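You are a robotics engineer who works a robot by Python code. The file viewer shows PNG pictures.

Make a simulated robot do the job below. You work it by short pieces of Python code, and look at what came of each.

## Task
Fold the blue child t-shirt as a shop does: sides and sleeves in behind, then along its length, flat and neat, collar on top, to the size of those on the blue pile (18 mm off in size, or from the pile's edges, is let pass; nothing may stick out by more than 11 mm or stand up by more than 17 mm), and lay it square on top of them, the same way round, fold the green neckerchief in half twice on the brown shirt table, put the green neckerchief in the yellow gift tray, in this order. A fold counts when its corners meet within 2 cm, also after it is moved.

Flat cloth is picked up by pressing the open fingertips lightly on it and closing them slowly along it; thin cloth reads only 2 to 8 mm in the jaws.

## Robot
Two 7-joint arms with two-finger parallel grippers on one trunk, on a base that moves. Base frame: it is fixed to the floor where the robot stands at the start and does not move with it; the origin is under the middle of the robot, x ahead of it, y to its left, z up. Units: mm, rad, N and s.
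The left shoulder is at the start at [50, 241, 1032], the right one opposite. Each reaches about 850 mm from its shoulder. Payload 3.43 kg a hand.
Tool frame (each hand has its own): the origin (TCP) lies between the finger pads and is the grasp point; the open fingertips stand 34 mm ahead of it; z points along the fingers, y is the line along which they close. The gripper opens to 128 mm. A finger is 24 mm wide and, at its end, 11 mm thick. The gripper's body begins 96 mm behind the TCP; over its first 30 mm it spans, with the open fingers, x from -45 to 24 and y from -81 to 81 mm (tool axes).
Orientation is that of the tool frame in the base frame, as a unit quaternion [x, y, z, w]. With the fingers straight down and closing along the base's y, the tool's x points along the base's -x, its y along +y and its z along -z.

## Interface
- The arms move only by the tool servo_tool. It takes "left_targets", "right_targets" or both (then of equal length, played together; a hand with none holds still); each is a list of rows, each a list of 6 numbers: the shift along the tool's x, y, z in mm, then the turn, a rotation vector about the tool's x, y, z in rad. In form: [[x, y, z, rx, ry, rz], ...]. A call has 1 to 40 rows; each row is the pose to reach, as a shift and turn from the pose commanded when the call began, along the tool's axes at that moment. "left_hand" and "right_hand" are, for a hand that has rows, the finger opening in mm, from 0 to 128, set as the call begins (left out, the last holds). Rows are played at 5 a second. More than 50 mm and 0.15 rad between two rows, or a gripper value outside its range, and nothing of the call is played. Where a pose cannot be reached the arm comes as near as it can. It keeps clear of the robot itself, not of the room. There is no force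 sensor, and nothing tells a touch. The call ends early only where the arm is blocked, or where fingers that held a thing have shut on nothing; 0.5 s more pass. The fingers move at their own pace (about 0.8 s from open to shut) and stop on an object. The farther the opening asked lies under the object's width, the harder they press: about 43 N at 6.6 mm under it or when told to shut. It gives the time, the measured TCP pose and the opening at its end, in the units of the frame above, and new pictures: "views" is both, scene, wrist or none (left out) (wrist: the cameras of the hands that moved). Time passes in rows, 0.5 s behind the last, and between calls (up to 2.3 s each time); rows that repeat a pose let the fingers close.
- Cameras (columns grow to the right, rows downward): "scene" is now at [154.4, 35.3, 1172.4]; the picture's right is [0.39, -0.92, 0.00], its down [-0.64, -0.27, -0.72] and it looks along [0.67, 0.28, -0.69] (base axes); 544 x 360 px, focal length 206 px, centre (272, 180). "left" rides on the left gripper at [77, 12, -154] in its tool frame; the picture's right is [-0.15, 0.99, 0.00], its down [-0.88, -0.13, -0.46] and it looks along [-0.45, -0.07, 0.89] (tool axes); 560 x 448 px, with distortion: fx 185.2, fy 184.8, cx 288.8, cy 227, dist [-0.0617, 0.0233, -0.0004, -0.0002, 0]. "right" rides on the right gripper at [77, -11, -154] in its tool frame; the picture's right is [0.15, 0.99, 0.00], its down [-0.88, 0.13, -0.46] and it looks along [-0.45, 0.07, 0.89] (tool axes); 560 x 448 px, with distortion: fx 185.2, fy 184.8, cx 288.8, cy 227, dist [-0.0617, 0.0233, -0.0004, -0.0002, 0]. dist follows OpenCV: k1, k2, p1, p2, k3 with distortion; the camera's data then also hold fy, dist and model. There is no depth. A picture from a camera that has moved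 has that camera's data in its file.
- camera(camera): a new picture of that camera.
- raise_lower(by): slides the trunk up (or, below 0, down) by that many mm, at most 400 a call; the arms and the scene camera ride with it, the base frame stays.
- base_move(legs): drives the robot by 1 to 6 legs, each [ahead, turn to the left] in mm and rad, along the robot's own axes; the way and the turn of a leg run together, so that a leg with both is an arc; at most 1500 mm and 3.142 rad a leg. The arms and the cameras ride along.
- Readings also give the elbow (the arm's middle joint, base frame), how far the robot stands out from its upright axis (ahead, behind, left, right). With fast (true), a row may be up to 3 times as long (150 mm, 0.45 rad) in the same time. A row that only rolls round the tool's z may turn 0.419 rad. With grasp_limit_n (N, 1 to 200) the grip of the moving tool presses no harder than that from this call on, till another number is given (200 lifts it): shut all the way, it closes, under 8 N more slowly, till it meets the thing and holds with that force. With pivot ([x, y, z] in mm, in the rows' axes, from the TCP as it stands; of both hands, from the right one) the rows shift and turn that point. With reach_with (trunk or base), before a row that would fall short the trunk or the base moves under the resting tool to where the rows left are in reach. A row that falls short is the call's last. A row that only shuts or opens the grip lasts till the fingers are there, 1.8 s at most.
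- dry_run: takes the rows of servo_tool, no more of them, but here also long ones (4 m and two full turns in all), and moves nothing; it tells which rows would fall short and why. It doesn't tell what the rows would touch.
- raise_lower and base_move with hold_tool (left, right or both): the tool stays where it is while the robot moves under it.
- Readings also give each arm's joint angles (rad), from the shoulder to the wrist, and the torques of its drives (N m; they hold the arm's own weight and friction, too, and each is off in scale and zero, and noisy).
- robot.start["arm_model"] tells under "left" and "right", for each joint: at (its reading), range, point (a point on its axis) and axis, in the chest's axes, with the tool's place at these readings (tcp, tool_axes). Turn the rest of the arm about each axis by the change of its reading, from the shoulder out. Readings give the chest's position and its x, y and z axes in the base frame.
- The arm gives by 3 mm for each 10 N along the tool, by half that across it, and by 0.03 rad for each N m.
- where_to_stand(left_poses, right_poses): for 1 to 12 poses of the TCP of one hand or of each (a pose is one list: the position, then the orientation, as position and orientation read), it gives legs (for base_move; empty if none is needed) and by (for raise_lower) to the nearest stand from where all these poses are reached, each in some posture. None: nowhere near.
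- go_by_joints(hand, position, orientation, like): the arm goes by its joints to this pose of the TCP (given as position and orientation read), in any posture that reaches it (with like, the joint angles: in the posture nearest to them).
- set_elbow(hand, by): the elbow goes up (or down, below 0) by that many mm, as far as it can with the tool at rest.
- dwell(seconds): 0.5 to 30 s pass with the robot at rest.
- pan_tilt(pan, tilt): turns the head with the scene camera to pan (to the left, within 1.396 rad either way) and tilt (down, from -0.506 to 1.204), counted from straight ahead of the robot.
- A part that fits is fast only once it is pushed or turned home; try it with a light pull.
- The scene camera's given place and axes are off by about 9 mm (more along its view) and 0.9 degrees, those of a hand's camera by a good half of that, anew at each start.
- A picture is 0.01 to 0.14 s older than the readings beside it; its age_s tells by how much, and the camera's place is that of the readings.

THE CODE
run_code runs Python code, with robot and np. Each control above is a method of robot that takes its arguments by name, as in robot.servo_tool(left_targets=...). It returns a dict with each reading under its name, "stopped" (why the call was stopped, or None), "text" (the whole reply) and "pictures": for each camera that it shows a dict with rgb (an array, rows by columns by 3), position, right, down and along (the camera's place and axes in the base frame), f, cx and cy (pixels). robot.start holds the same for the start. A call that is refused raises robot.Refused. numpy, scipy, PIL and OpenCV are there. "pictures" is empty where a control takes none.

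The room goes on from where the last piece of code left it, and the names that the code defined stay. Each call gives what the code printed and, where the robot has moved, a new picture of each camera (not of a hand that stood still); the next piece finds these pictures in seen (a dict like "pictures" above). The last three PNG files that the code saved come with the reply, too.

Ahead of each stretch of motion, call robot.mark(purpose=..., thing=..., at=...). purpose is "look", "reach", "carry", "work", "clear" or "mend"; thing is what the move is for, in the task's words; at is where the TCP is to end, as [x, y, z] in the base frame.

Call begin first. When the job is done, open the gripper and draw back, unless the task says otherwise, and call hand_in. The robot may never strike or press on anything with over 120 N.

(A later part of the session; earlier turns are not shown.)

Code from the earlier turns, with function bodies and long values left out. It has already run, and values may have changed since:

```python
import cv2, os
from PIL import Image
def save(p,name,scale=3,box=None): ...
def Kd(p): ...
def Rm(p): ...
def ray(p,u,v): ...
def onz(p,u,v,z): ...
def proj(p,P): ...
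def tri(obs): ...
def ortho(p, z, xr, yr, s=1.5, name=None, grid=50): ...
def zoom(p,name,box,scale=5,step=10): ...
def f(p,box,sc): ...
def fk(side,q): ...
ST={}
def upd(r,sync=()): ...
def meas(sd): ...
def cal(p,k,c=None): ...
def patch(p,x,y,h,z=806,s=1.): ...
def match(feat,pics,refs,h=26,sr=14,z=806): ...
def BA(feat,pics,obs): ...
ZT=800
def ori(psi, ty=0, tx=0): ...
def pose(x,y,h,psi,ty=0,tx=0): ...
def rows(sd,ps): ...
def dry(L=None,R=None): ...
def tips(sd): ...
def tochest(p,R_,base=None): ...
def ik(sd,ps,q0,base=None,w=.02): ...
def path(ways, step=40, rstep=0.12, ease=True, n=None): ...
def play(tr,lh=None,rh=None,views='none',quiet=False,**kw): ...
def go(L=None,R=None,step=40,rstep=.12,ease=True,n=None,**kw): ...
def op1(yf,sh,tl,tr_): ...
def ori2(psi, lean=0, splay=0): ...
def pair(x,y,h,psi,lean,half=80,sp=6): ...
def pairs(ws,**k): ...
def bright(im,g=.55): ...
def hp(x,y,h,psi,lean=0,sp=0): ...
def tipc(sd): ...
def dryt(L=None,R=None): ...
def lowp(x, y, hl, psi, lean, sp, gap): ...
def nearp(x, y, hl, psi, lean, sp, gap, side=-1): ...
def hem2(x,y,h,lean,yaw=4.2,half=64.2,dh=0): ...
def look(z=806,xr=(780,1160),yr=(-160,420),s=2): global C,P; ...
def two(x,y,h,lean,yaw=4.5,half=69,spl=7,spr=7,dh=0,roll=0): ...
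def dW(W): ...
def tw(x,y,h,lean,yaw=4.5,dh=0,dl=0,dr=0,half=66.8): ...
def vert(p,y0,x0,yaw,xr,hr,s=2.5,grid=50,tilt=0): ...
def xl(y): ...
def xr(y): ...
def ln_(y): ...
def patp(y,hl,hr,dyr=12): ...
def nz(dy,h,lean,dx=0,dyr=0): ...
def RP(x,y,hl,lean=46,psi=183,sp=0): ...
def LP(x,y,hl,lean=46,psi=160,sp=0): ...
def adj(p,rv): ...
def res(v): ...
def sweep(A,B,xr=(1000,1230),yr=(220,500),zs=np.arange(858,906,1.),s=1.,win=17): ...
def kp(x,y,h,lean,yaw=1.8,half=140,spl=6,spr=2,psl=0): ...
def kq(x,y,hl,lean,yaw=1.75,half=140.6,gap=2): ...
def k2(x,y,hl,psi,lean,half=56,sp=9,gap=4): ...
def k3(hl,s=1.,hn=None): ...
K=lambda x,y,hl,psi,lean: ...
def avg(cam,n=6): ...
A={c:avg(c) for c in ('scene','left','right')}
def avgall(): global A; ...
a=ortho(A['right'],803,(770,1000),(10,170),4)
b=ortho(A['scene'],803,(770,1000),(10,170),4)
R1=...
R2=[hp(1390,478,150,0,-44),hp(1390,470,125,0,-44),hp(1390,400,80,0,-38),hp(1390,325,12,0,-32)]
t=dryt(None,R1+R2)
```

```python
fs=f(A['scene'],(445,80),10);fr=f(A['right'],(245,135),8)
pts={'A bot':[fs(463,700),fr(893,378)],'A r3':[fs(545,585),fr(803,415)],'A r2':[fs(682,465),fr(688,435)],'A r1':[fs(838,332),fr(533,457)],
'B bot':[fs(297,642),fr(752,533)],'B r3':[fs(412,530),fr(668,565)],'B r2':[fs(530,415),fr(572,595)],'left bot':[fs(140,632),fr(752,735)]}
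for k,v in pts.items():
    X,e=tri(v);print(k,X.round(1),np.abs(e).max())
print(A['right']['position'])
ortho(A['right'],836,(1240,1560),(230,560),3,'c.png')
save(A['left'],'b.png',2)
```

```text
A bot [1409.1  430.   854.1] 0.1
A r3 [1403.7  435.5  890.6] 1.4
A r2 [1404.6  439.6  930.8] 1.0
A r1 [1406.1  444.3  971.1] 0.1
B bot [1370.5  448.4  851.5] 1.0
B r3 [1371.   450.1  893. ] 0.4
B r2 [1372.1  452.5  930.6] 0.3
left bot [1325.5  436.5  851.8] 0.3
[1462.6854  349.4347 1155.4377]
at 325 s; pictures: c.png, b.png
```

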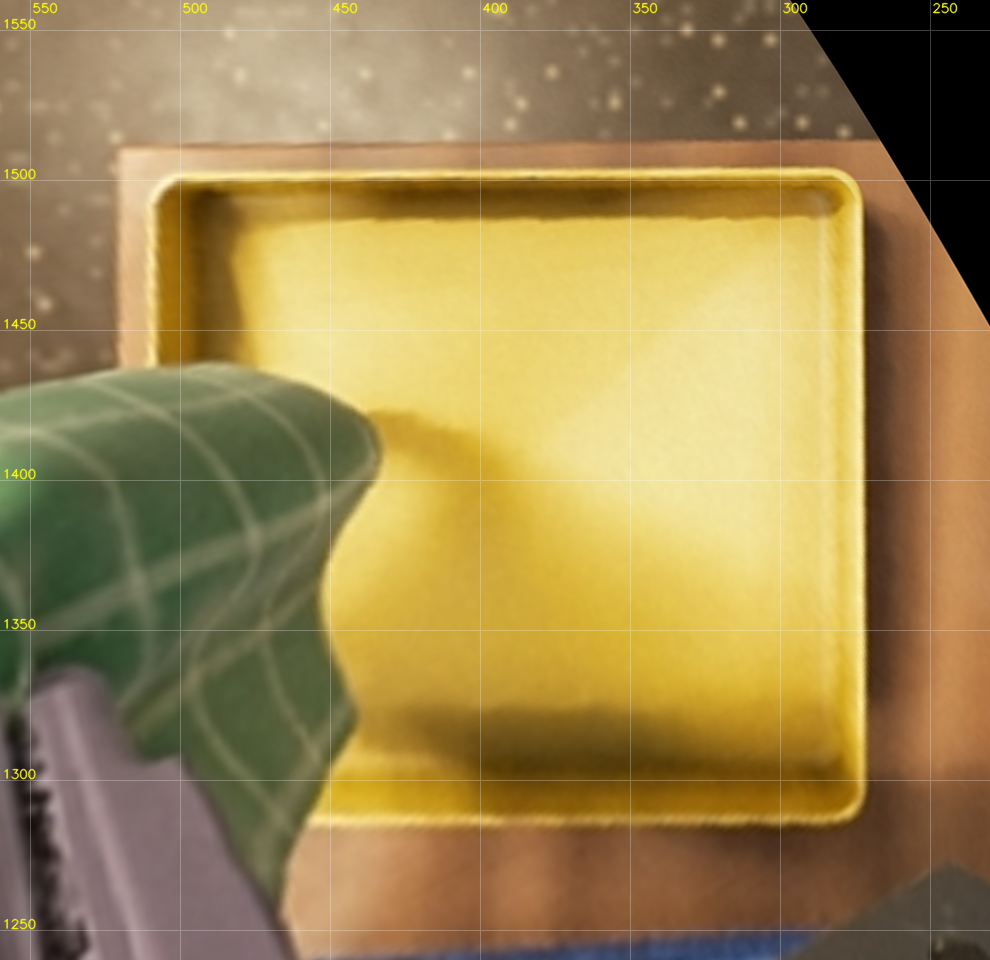

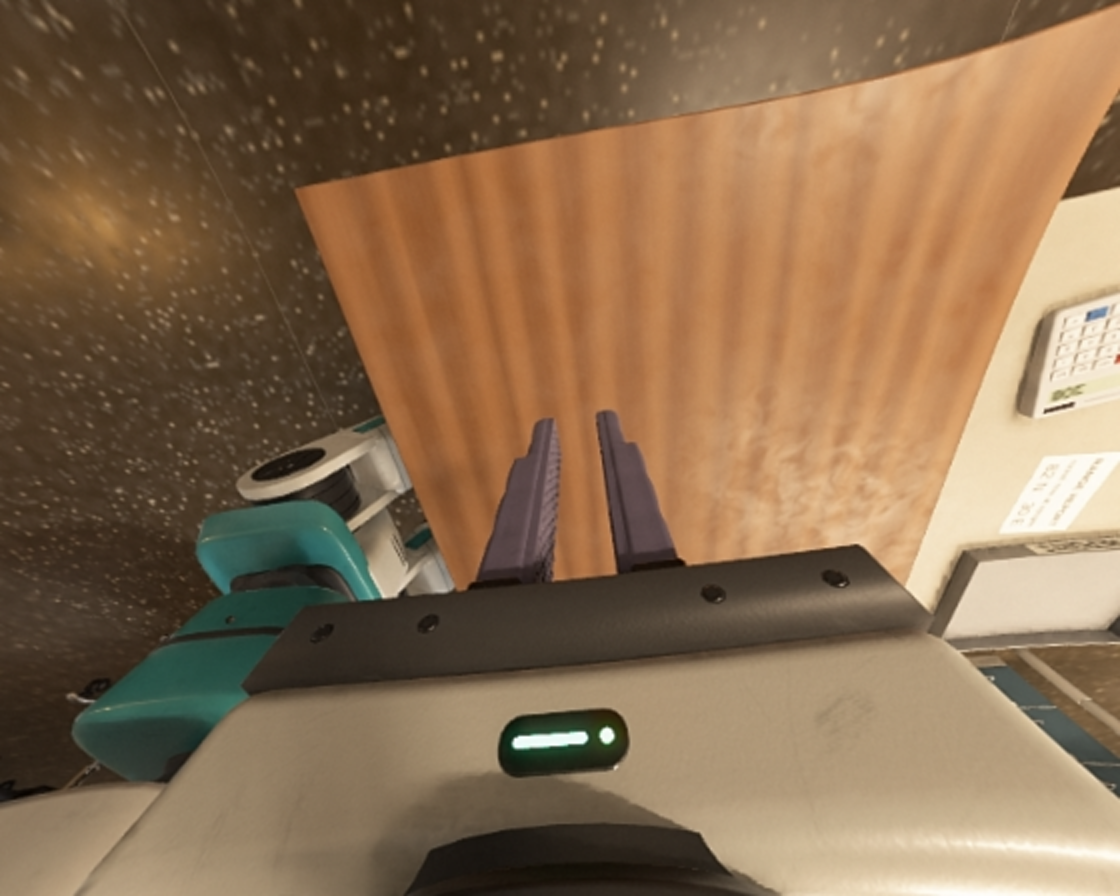

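```python
def along(obs,P0,d):
    o,r_=ray(*obs);b=(P0-o)@r_;c=((P0-o)@(P0-o))-d*d;D=b*b-c
    if D<0:return 'min dist',np.sqrt((P0-o)@(P0-o)-b*b).round(1),(o+b*r_).round(0)
    return (o+(b-np.sqrt(D))*r_).round(0),(o+(b+np.sqrt(D))*r_).round(0)
def onh(obs,z):return onz(*obs,z).round(0)
Ar={1:[1406.1,444.3,971.1],2:[1404.6,439.6,930.8],3:[1403.7,435.5,890.6],4:[1409.1,430,854.1]}
S2={1:(455,213),2:(617,212),3:(735,215),4:(800,215)}
E={1:(345,155),2:(520,150),3:(660,165)}
for k in S2:
    print('s2',k,along(fr(*S2[k]),np.array(Ar[k]),37),[onh(fr(*S2[k]),Ar[k][2]+dz) for dz in (0,10)])
for k in E: print('edge',k,[onh(fr(*E[k]),Ar[k][2]+dz) for dz in (0,10,20)])
for le in (-44,-52,-58):
    print(le,dryt(None,[hp(1392,462,170,0,le),hp(1392,470,150,0,le),hp(1392,430,128,0,le),hp(1392,380,85,0,le+8),hp(1392,330,14,0,-34)])[:200])
```

```text
s2 1 (array([1438.,  454.,  987.]), array([1435.,  467.,  967.])) [array([1436.,  464.,  971.]), array([1437.,  458.,  981.])]
s2 2 (array([1437.,  455.,  939.]), array([1436.,  458.,  932.])) [array([1436.,  459.,  931.]), array([1437.,  454.,  941.])]
s2 3 ('min dist', np.float64(37.7), array([1436.,  454.,  895.])) [array([1436.,  456.,  891.]), array([1437.,  452.,  901.])]
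s2 4 (array([1436.,  454.,  864.]), array([1435.,  456.,  857.])) [array([1435.,  457.,  854.]), array([1436.,  454.,  864.])]
edge 1 [array([1440.,  484.,  971.]), array([1441.,  477.,  981.]), array([1442.,  470.,  991.])]
edge 2 [array([1442.,  479.,  931.]), array([1443.,  473.,  941.]), array([1444.,  467.,  951.])]
edge 3 [array([1441.,  472.,  891.]), array([1442.,  468.,  901.]), array([1443.,  463.,  911.])]
-44 every row is in reach
-52 every row is in reach
-58 every row is in reach
at 325 s; pictures: scene
```

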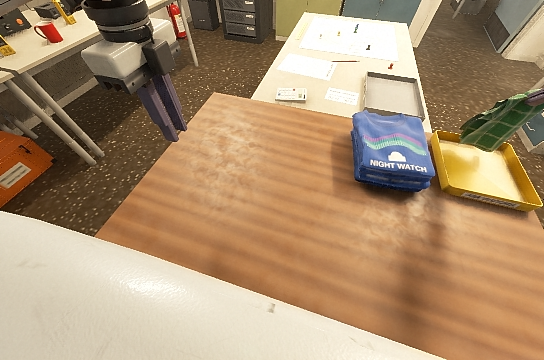

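```python
Ra=[hp(1391,457,176,0,-44),hp(1391,462,157,0,-47),hp(1391,444,143,0,-48),hp(1391,412,124,0,-47),hp(1391,392,104,0,-45)]
Rb=[hp(1391,362,70,0,-40),hp(1391,338,36,0,-34),hp(1391,328,20,0,-30)]
t=dryt(None,Ra+Rb);print(t)
if 'every row' in t:
    robot.mark(purpose='carry',thing='green neckerchief',at=[1391,368,ZT+128])
    r=go(None,Ra,step=13,rstep=.08)
    print(ST['right_elbow'])
    avgall()
    save(A['right'],'b.png',4,(190,60,470,300));save(A['scene'],'a.png',8,(424,100,544,220))
```

```text
every row is in reach
right t 328.0 tips [1392.2  391.   105.2] err [ 1.1 -1.1  1.2] rot 0.003 gap 2.3 q [1.546, 1.054, -1.756, 1.29, -1.815, 0.618, 1.974] tq [11.34, 0.03, 8.81, -0.63]
[1439.0, -91.0, 1155.0]
at 328 s; pictures: scene, right, b.png, a.png
```

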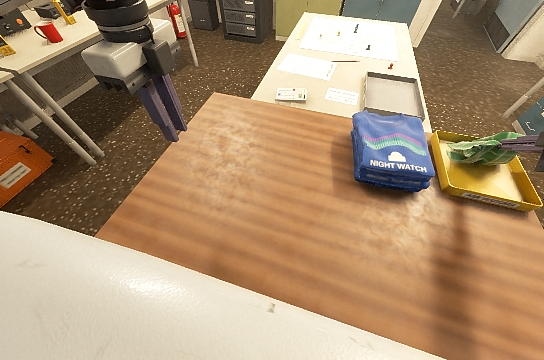

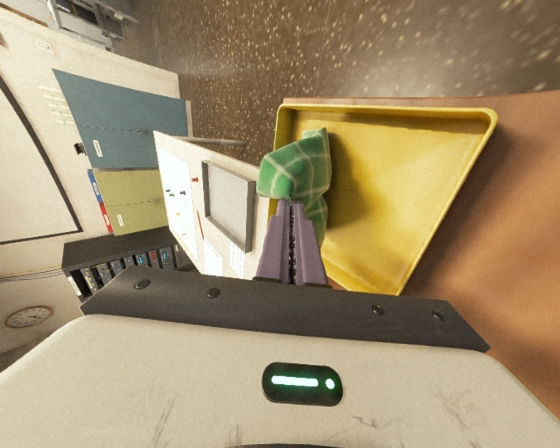

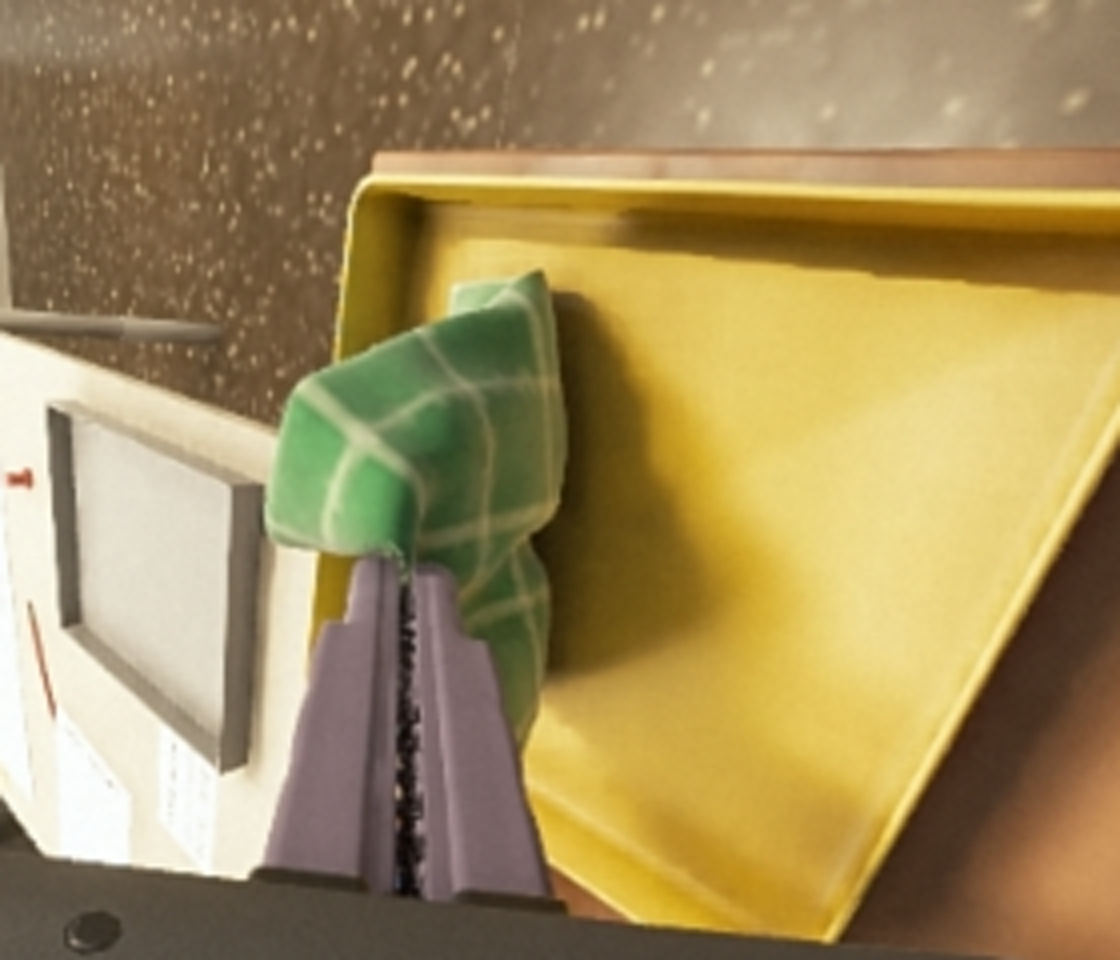

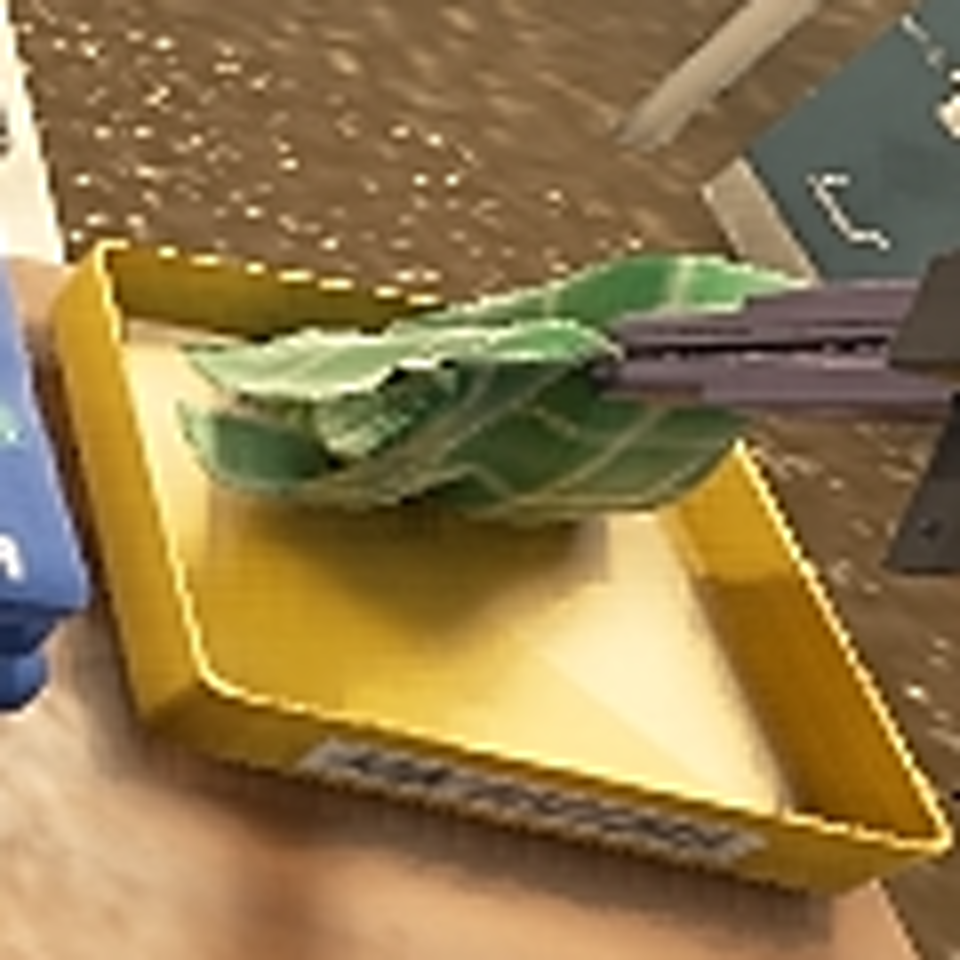

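```python
fs=f(A['scene'],(424,100),8);fr=f(A['right'],(190,60),4)
for z in (804,812,820):
    print(z,'top L',onz(*fs(180,352),z).round(0),'bot L',onz(*fs(178,398),z).round(0),'bot R',onz(*fr(452,288),z).round(0))
ortho(A['right'],804,(1240,1560),(230,560),3,'c.png')
ortho(A['scene'],804,(1240,1560),(230,560),3,'b.png')
```

```text
804 top L [1330.  485.  804.] bot L [1324.  455.  804.] bot R [1470.  481.  804.]
812 top L [1323.  474.  812.] bot L [1317.  445.  812.] bot R [1470.  474.  812.]
820 top L [1316.  463.  820.] bot L [1310.  435.  820.] bot R [1470.  467.  820.]
at 328 s; pictures: c.png, b.png
```

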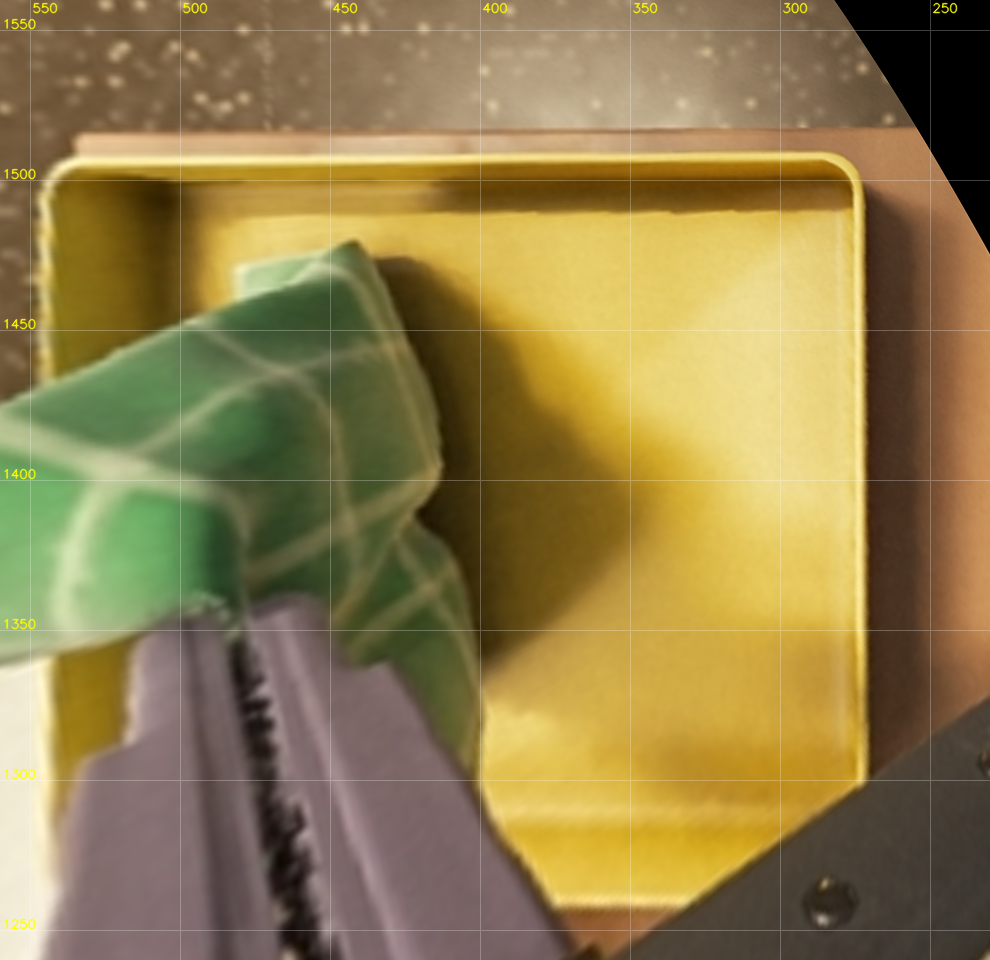

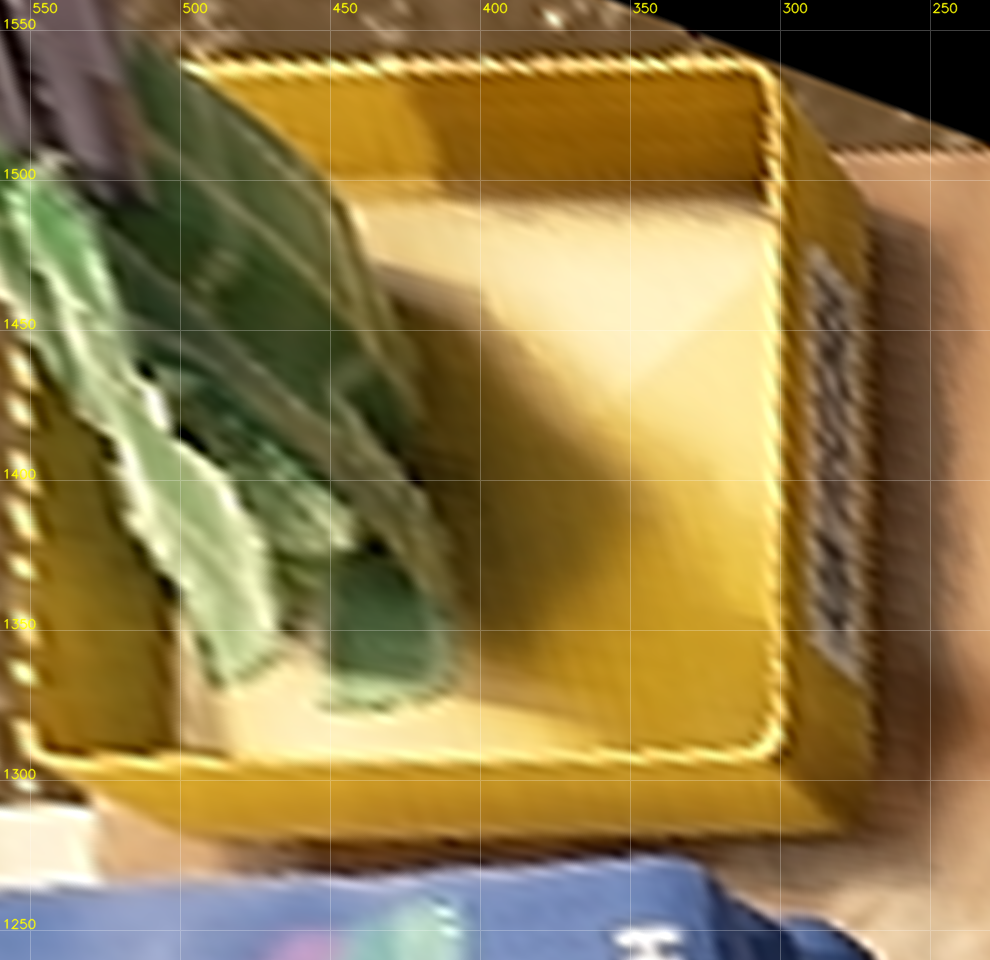

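```python
Rb=[hp(1391,360,74,0,-41),hp(1391,336,44,0,-36),hp(1391,326,28,0,-32)]
t=dryt(None,Rb);print(t)
if 'every row' in t:
    robot.mark(purpose='carry',thing='green neckerchief',at=[1391,308,ZT+57])
    r=go(None,Rb,step=13,rstep=.08)
    print(ST['right_elbow'])
    avgall()
    save(A['right'],'b.png',4,(140,60,420,300));save(A['scene'],'a.png',8,(424,100,544,220))
    ortho(A['right'],806,(1240,1560),(230,560),3,'c.png')
```

```text
every row is in reach
right t 330.3 tips [1391.6  324.7   29.1] err [ 0.5 -1.4  1.1] rot 0.004 gap 2.3 q [1.48, 1.091, -1.78, 1.349, -1.754, 0.744, 1.944] tq [10.5, 1.17, 8.25, -0.1]
[1445.0, -102.0, 1144.0]
at 330 s; pictures: scene, right, b.png, a.png, c.png
```

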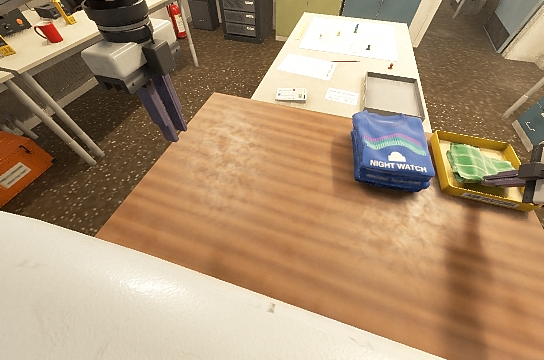

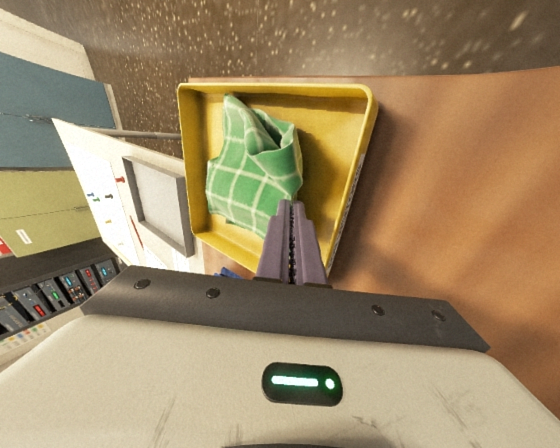

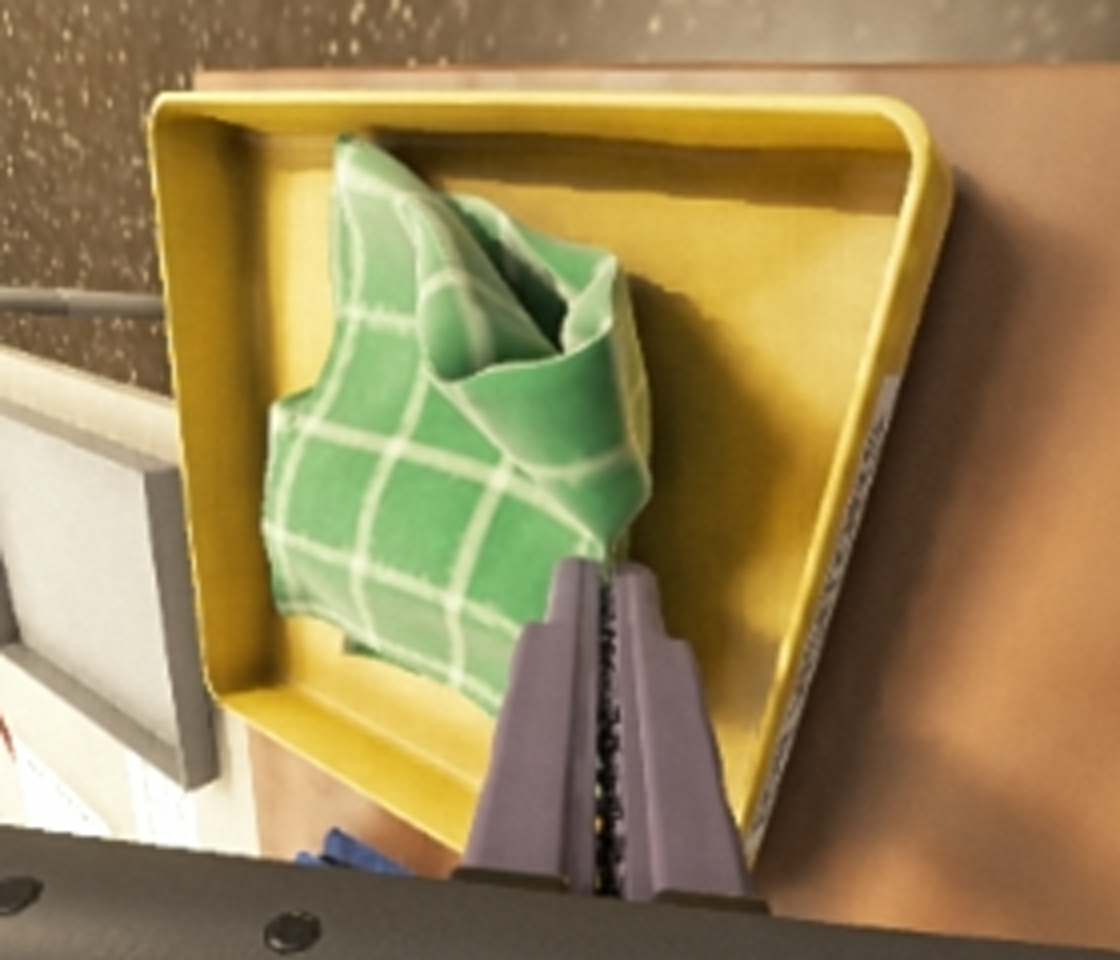

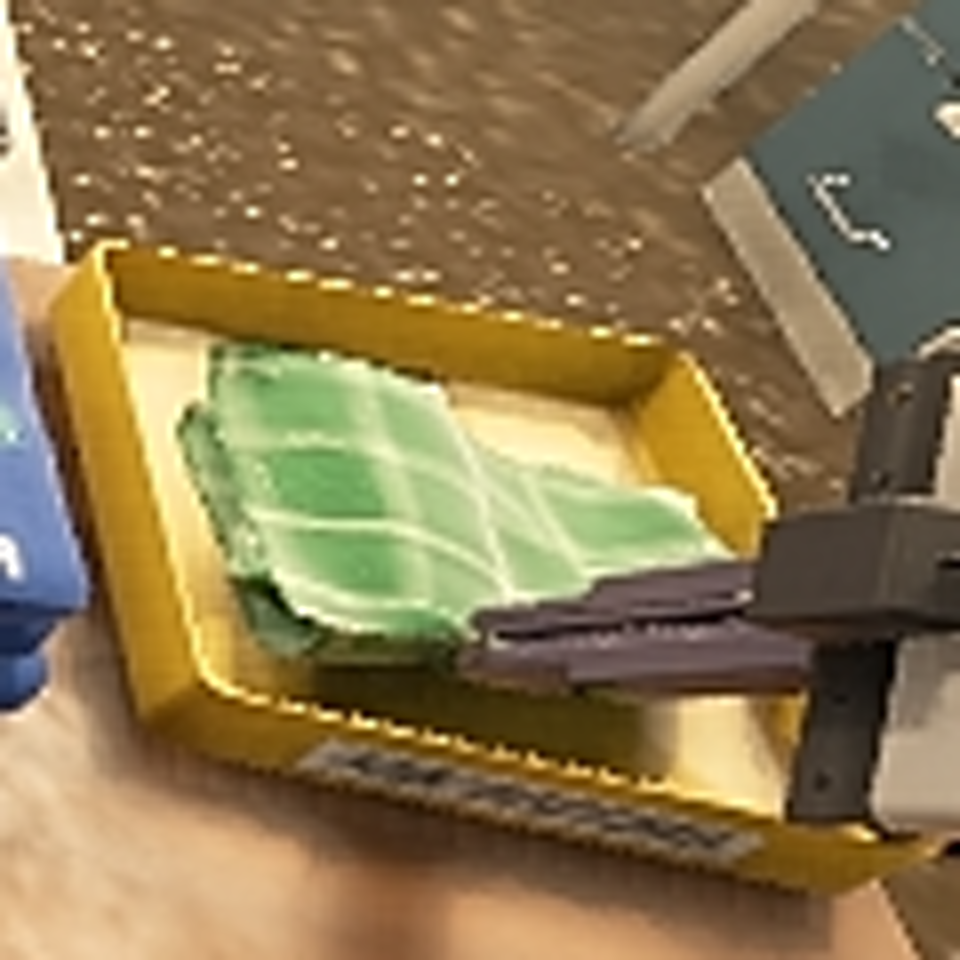

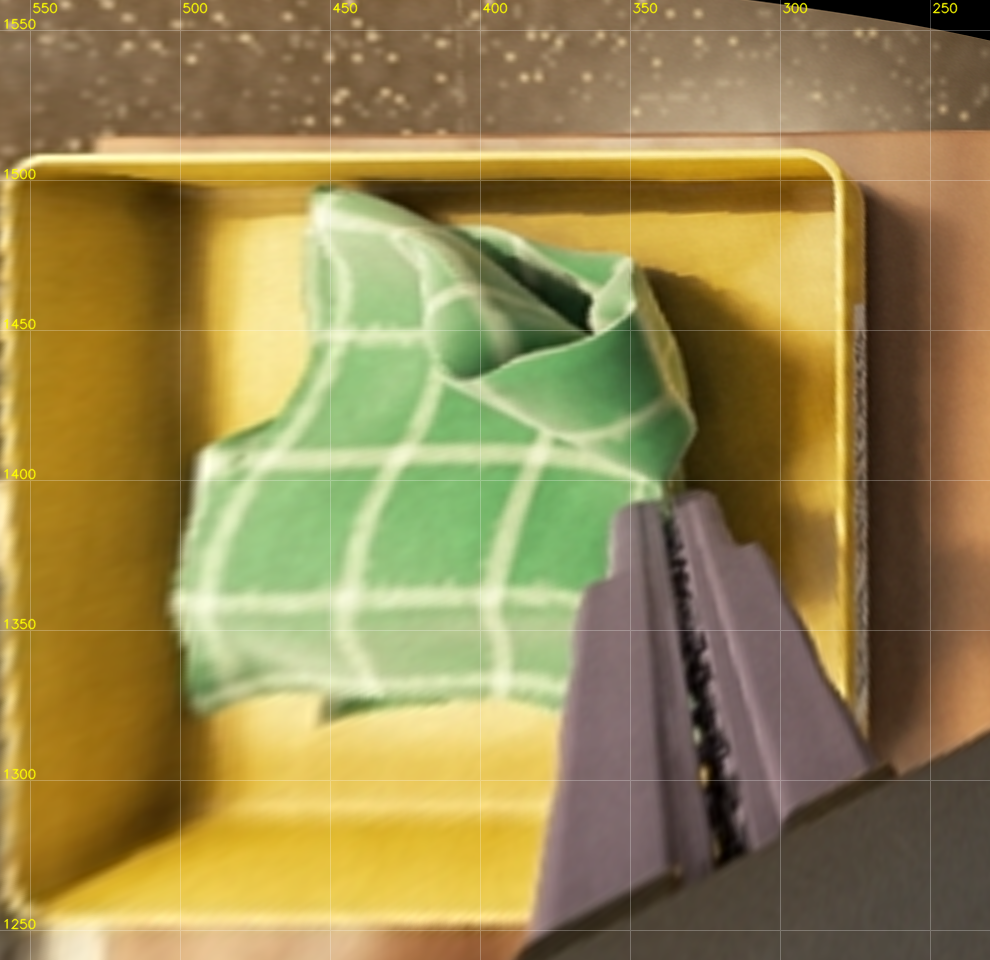

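```python
A={c:avg(c,8) for c in ('scene','right')}
def enh(p,box,sc,name,g=1.6):
    im=p['rgb'][box[1]:box[3],box[0]:box[2]].astype(float)/255
    im=(im**g*255).astype(np.uint8)
    Image.fromarray(cv2.resize(im,None,fx=sc,fy=sc,interpolation=cv2.INTER_CUBIC)).save(name)
enh(A['scene'],(440,135,525,192),13,'a.png',2.0);enh(A['right'],(195,85,315,245),7,'b.png',1.6)
```

```text
at 330 s; pictures: a.png, b.png
```

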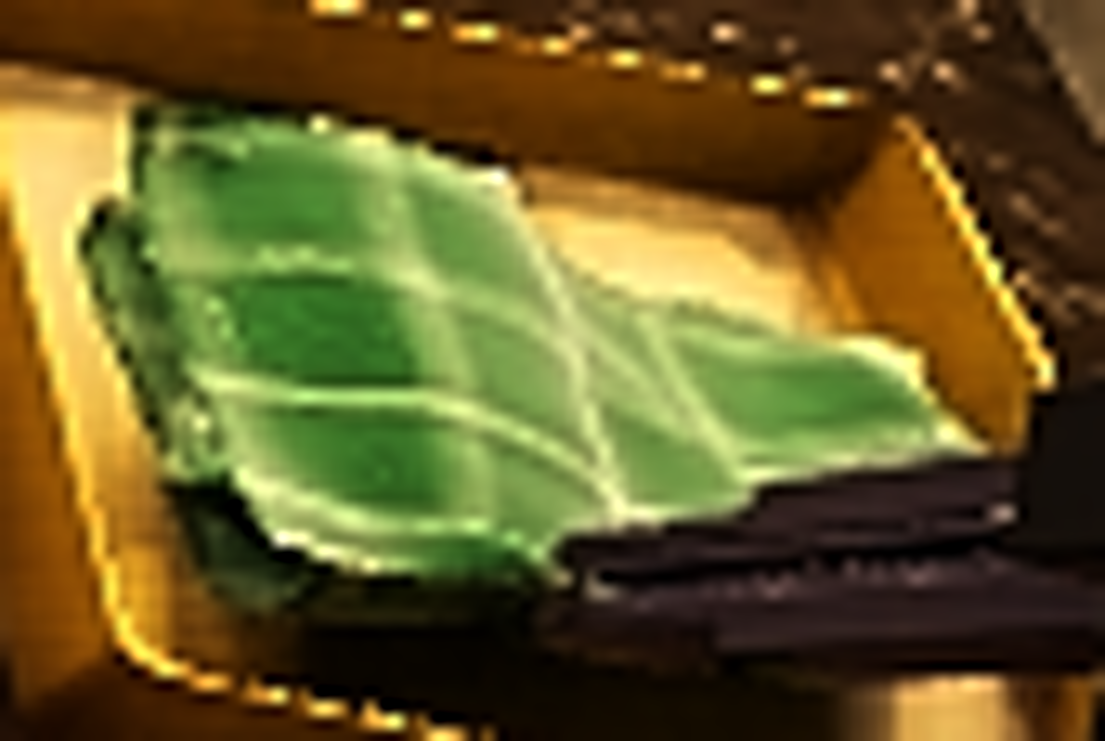

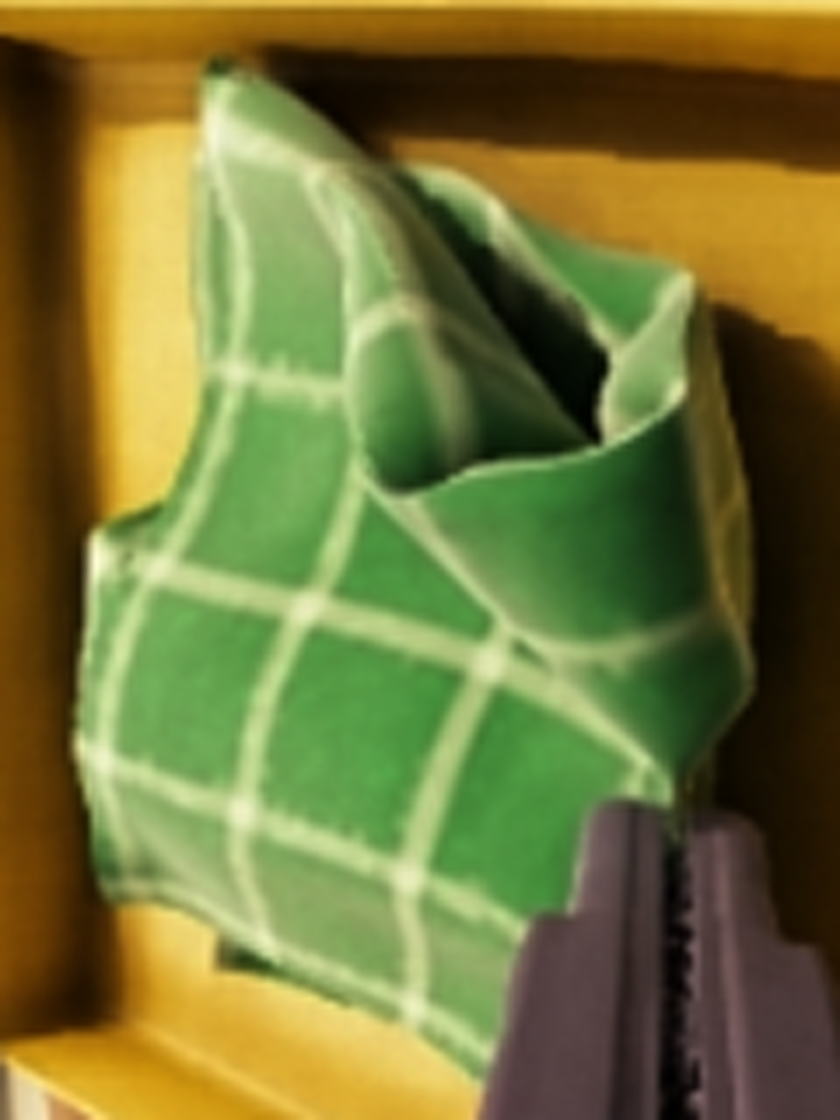

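```python
fs=f(A['scene'],(440,135),13);fr=f(A['right'],(195,85),7)
pts={'topL corner':[fs(135,108),fr(103,903)],'botL corner':[fs(88,215),fr(218,970)],
'r4 s4':[fs(383,160),fr(100,757)],'r3 s4':[fs(420,280),fr(243,812)],'r2 s4':[fs(465,410),fr(405,878)],
'r3 s3':[fs(572,335),fr(305,608)],'r2 s3':[fs(608,485),fr(490,662)],'r4 s3':[fs(535,235),fr(155,570)],
'r4 s2':[fs(648,322),fr(235,372)],'notch':[fs(505,178),fr(95,540)],'R corner':[fs(915,352),fr(205,80)],'R r4':[fs(865,345),fr(222,130)],
'r2 s5':[fs(235,385),fr(413,1003)],'r3 s5':[fs(185,265),fr(265,945)]}
for k,v in pts.items():
    X,e=tri(v);print(k,X.round(0),np.abs(e).max())
```

```text
topL corner [1331.  475.  818.] 0.8
botL corner [1322.  446.  808.] 1.7
r4 s4 [1374.  456.  831.] 0.8
r3 s4 [1374.  417.  829.] 0.5
r2 s4 [1374.  376.  829.] 0.6
r3 s3 [1412.  416.  820.] 1.8
r2 s3 [1411.  374.  816.] 0.8
r4 s3 [1412.  450.  822.] 0.2
r4 s2 [1448.  448.  805.] 0.0
notch [1413.  473.  819.] 0.0
R corner [1493.  442.  817.] 0.2
R r4 [1487.  445.  812.] 0.8
r2 s5 [1340.  386.  814.] 0.3
r3 s5 [1337.  427.  813.] 1.1
at 330 s; pictures: none, as the robot has not moved
```

```python
for ym in (555,545,535,525):
  for le in (-48,-54,-58):
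    Rc=[hp(1390,345,66,0,-36),hp(1388,395,140,0,-42),hp(1386,445,200,0,-46),hp(1385,ym-25,208,0,le),hp(1385,ym,192,0,le),hp(1385,ym,165,0,le),hp(1385,505,150,0,le+2),hp(1385,470,134,0,-50),hp(1385,440,114,0,-48)]
    print(ym,le,dryt(None,Rc)[:150])
```

```text
555 -48 right hand would fall short: row 4, 5, 6, 7 (row 4: the arm is stretched; short by 15.0 mm and 0.0 rad; another posture of the arm reaches the last po
555 -54 right hand would fall short: row 5, 6 (row 5: the arm is stretched; short by 24.0 mm and 0.0 rad; another posture of the arm reaches the last pose; wi
555 -58 right hand would fall short: row 5, 6 (row 5: the arm is stretched; short by 11.0 mm and 0.0 rad; another posture of the arm reaches the last pose; wi
545 -48 right hand would fall short: row 4, 5, 6 (row 4: the arm is stretched; short by 4.0 mm and 0.0 rad; another posture of the arm reaches the last pose; 
545 -54 right hand would fall short: row 5, 6 (row 5: the arm is stretched; short by 12.0 mm and 0.0 rad; another posture of the arm reaches the last pose; wi
545 -58 right hand would fall short: row 6 (row 6: the arm is stretched; short by 16.0 mm and 0.0 rad; another posture of the arm reaches the last pose; with 
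535 -48 right hand would fall short: row 5, 6 (row 5: the arm is stretched; short by 21.0 mm and 0.0 rad; another posture of the arm reaches the last pose; wi
535 -54 every row is in reach
535 -58 every row is in reach
525 -48 right hand would fall short: row 5, 6 (row 5: the arm is stretched; short by 9.0 mm and 0.0 rad; another posture of the arm reaches the last pose; wit
525 -54 every row is in reach
525 -58 every row is in reach
at 330 s; pictures: scene
```

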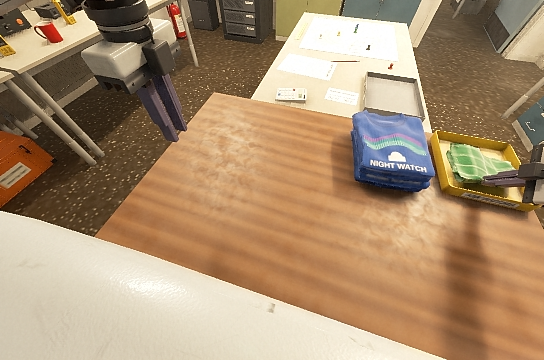

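```python
Rc=[hp(1390,345,66,0,-36),hp(1388,390,140,0,-42),hp(1386,440,198,0,-48),hp(1385,500,208,0,-56),hp(1385,537,198,0,-58)]
Rd=[hp(1385,537,168,0,-58),hp(1385,505,152,0,-56),hp(1385,470,135,0,-52),hp(1385,440,115,0,-49),hp(1385,412,92,0,-46)]
t=dryt(None,Rc+Rd);print(t)
if 'every row' in t:
    robot.mark(purpose='mend',thing='green neckerchief',at=[1385,508,ZT+216])
    r=go(None,Rc,step=22,rstep=.08)
    print(ST['right_elbow'])
    A={c:avg(c,6) for c in ('scene','right')}
    save(A['right'],'b.png',6,(245,115,405,275));save(A['scene'],'a.png',9,(434,70,544,170))
```

```text
every row is in reach
right t 334.0 tips [1385.6  535.2  199.4] err [ 0.4 -1.9  1.3] rot 0.007 gap 2.3 q [1.51, 0.572, -1.468, 0.461, -1.477, 0.55, 1.353] tq [15.83, 0.85, 3.95, 0.88]
[1330.0, 10.0, 1147.0]
at 335 s; pictures: scene, right, b.png, a.png
```

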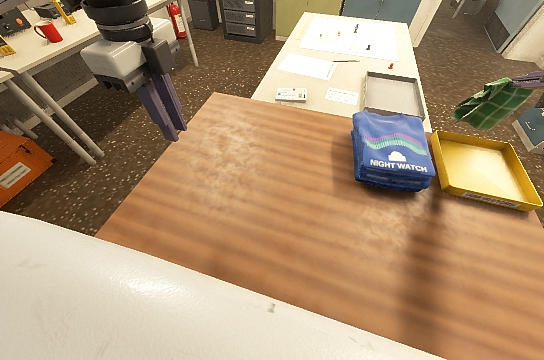

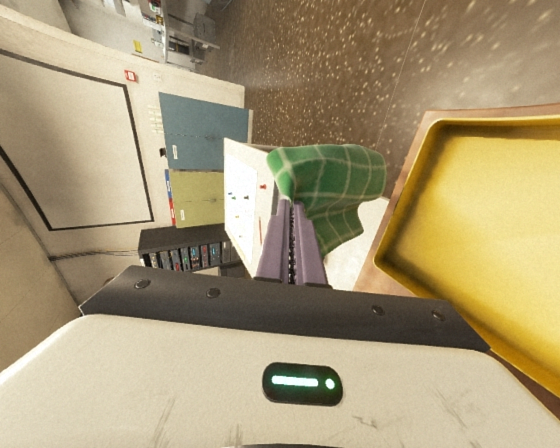

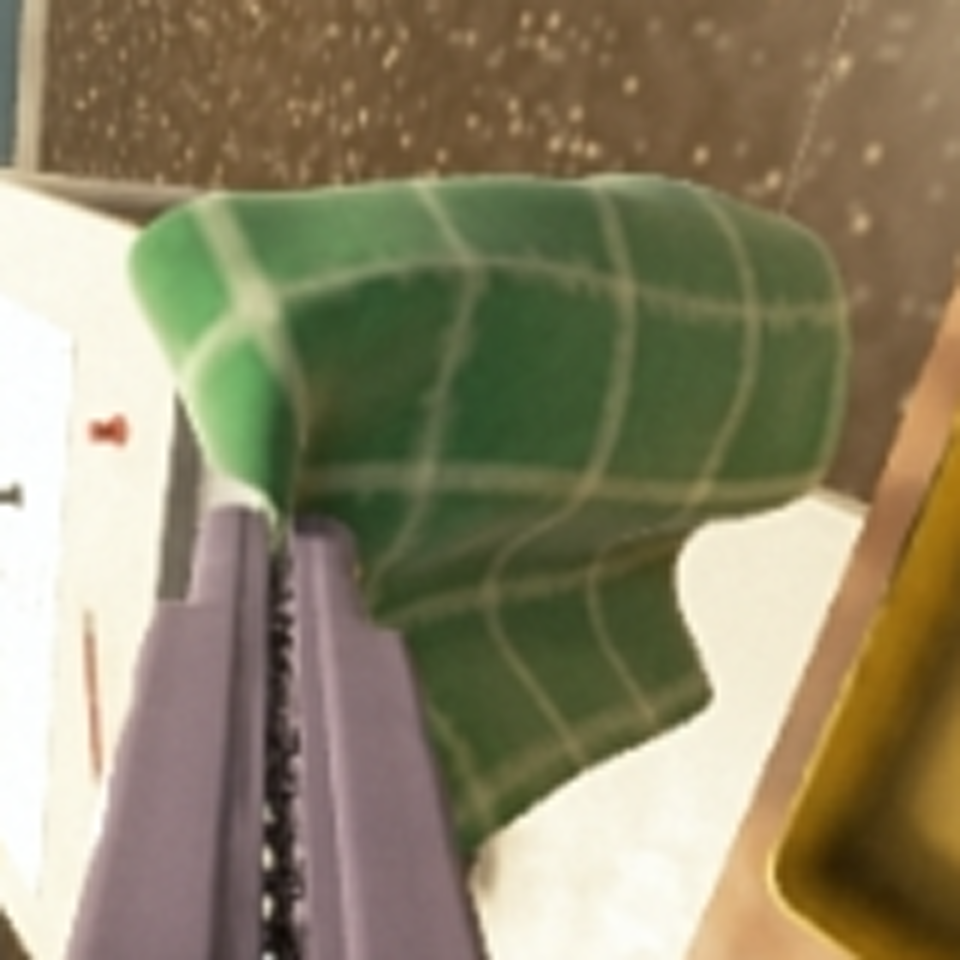

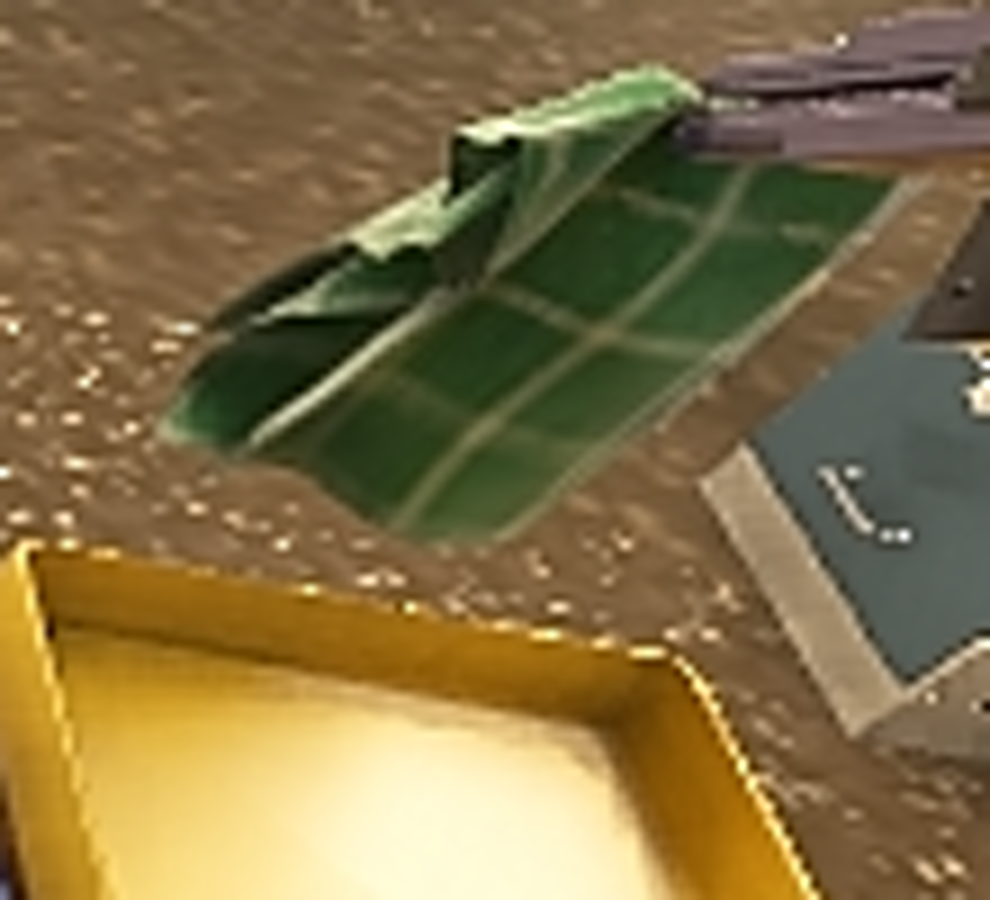

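```python
fs=f(A['scene'],(434,70),9);fr=f(A['right'],(245,115),6)
pts={'A bot':[fs(398,530),fr(822,488)],'s2 bot':[fs(508,538),fr(846,312)],'B bot':[fs(298,468),fr(690,535)],'left':[fs(238,455),fr(712,697)],'A r2':[fs(600,332),fr(592,480)],'B r2':[fs(487,283),fr(495,598)]}
for k,v in pts.items():
    X,e=tri(v);print(k,X.round(0),np.abs(e).max())
```

```text
A bot [1399.  527.  851.] 0.2
s2 bot [1438.  537.  849.] 0.0
B bot [1374.  558.  850.] 0.2
left [1340.  530.  863.] 2.2
A r2 [1402.  531.  929.] 0.7
B r2 [1370.  545.  933.] 0.2
at 335 s; pictures: none, as the robot has not moved
```

```python
Rd=[hp(1385,536,168,0,-58),hp(1385,512,149,0,-57),hp(1385,480,120,0,-55),hp(1385,450,86,0,-52),hp(1385,422,60,0,-49),hp(1385,398,47,0,-46)]
Re=[hp(1385,358,35,0,-40),hp(1385,324,26,0,-32)]
t=dryt(None,Rd+Re);print(t)
if 'every row' in t:
    robot.mark(purpose='carry',thing='green neckerchief',at=[1385,374,ZT+71])
    r=go(None,Rd,step=14,rstep=.08)
    print(ST['right_elbow'])
    A={c:avg(c,6) for c in ('scene','right')}
    enh(A['right'],(170,70,350,270),5,'b.png',1.4);enh(A['scene'],(424,100,544,220),8,'a.png',1.6)
    ortho(A['right'],836,(1240,1560),(270,590),3,'c.png')
```

```text
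every row is in reach
right t 339.2 tips [1385.8  396.1   47.8] err [ 0.6 -1.8  0.9] rot 0.005 gap 2.3 q [1.431, 0.997, -1.778, 1.223, -1.899, 0.48, 2.058] tq [12.29, 1.34, 8.37, -0.51]
[1429.0, -79.0, 1133.0]
at 340 s; pictures: scene, right, b.png, a.png, c.png
```

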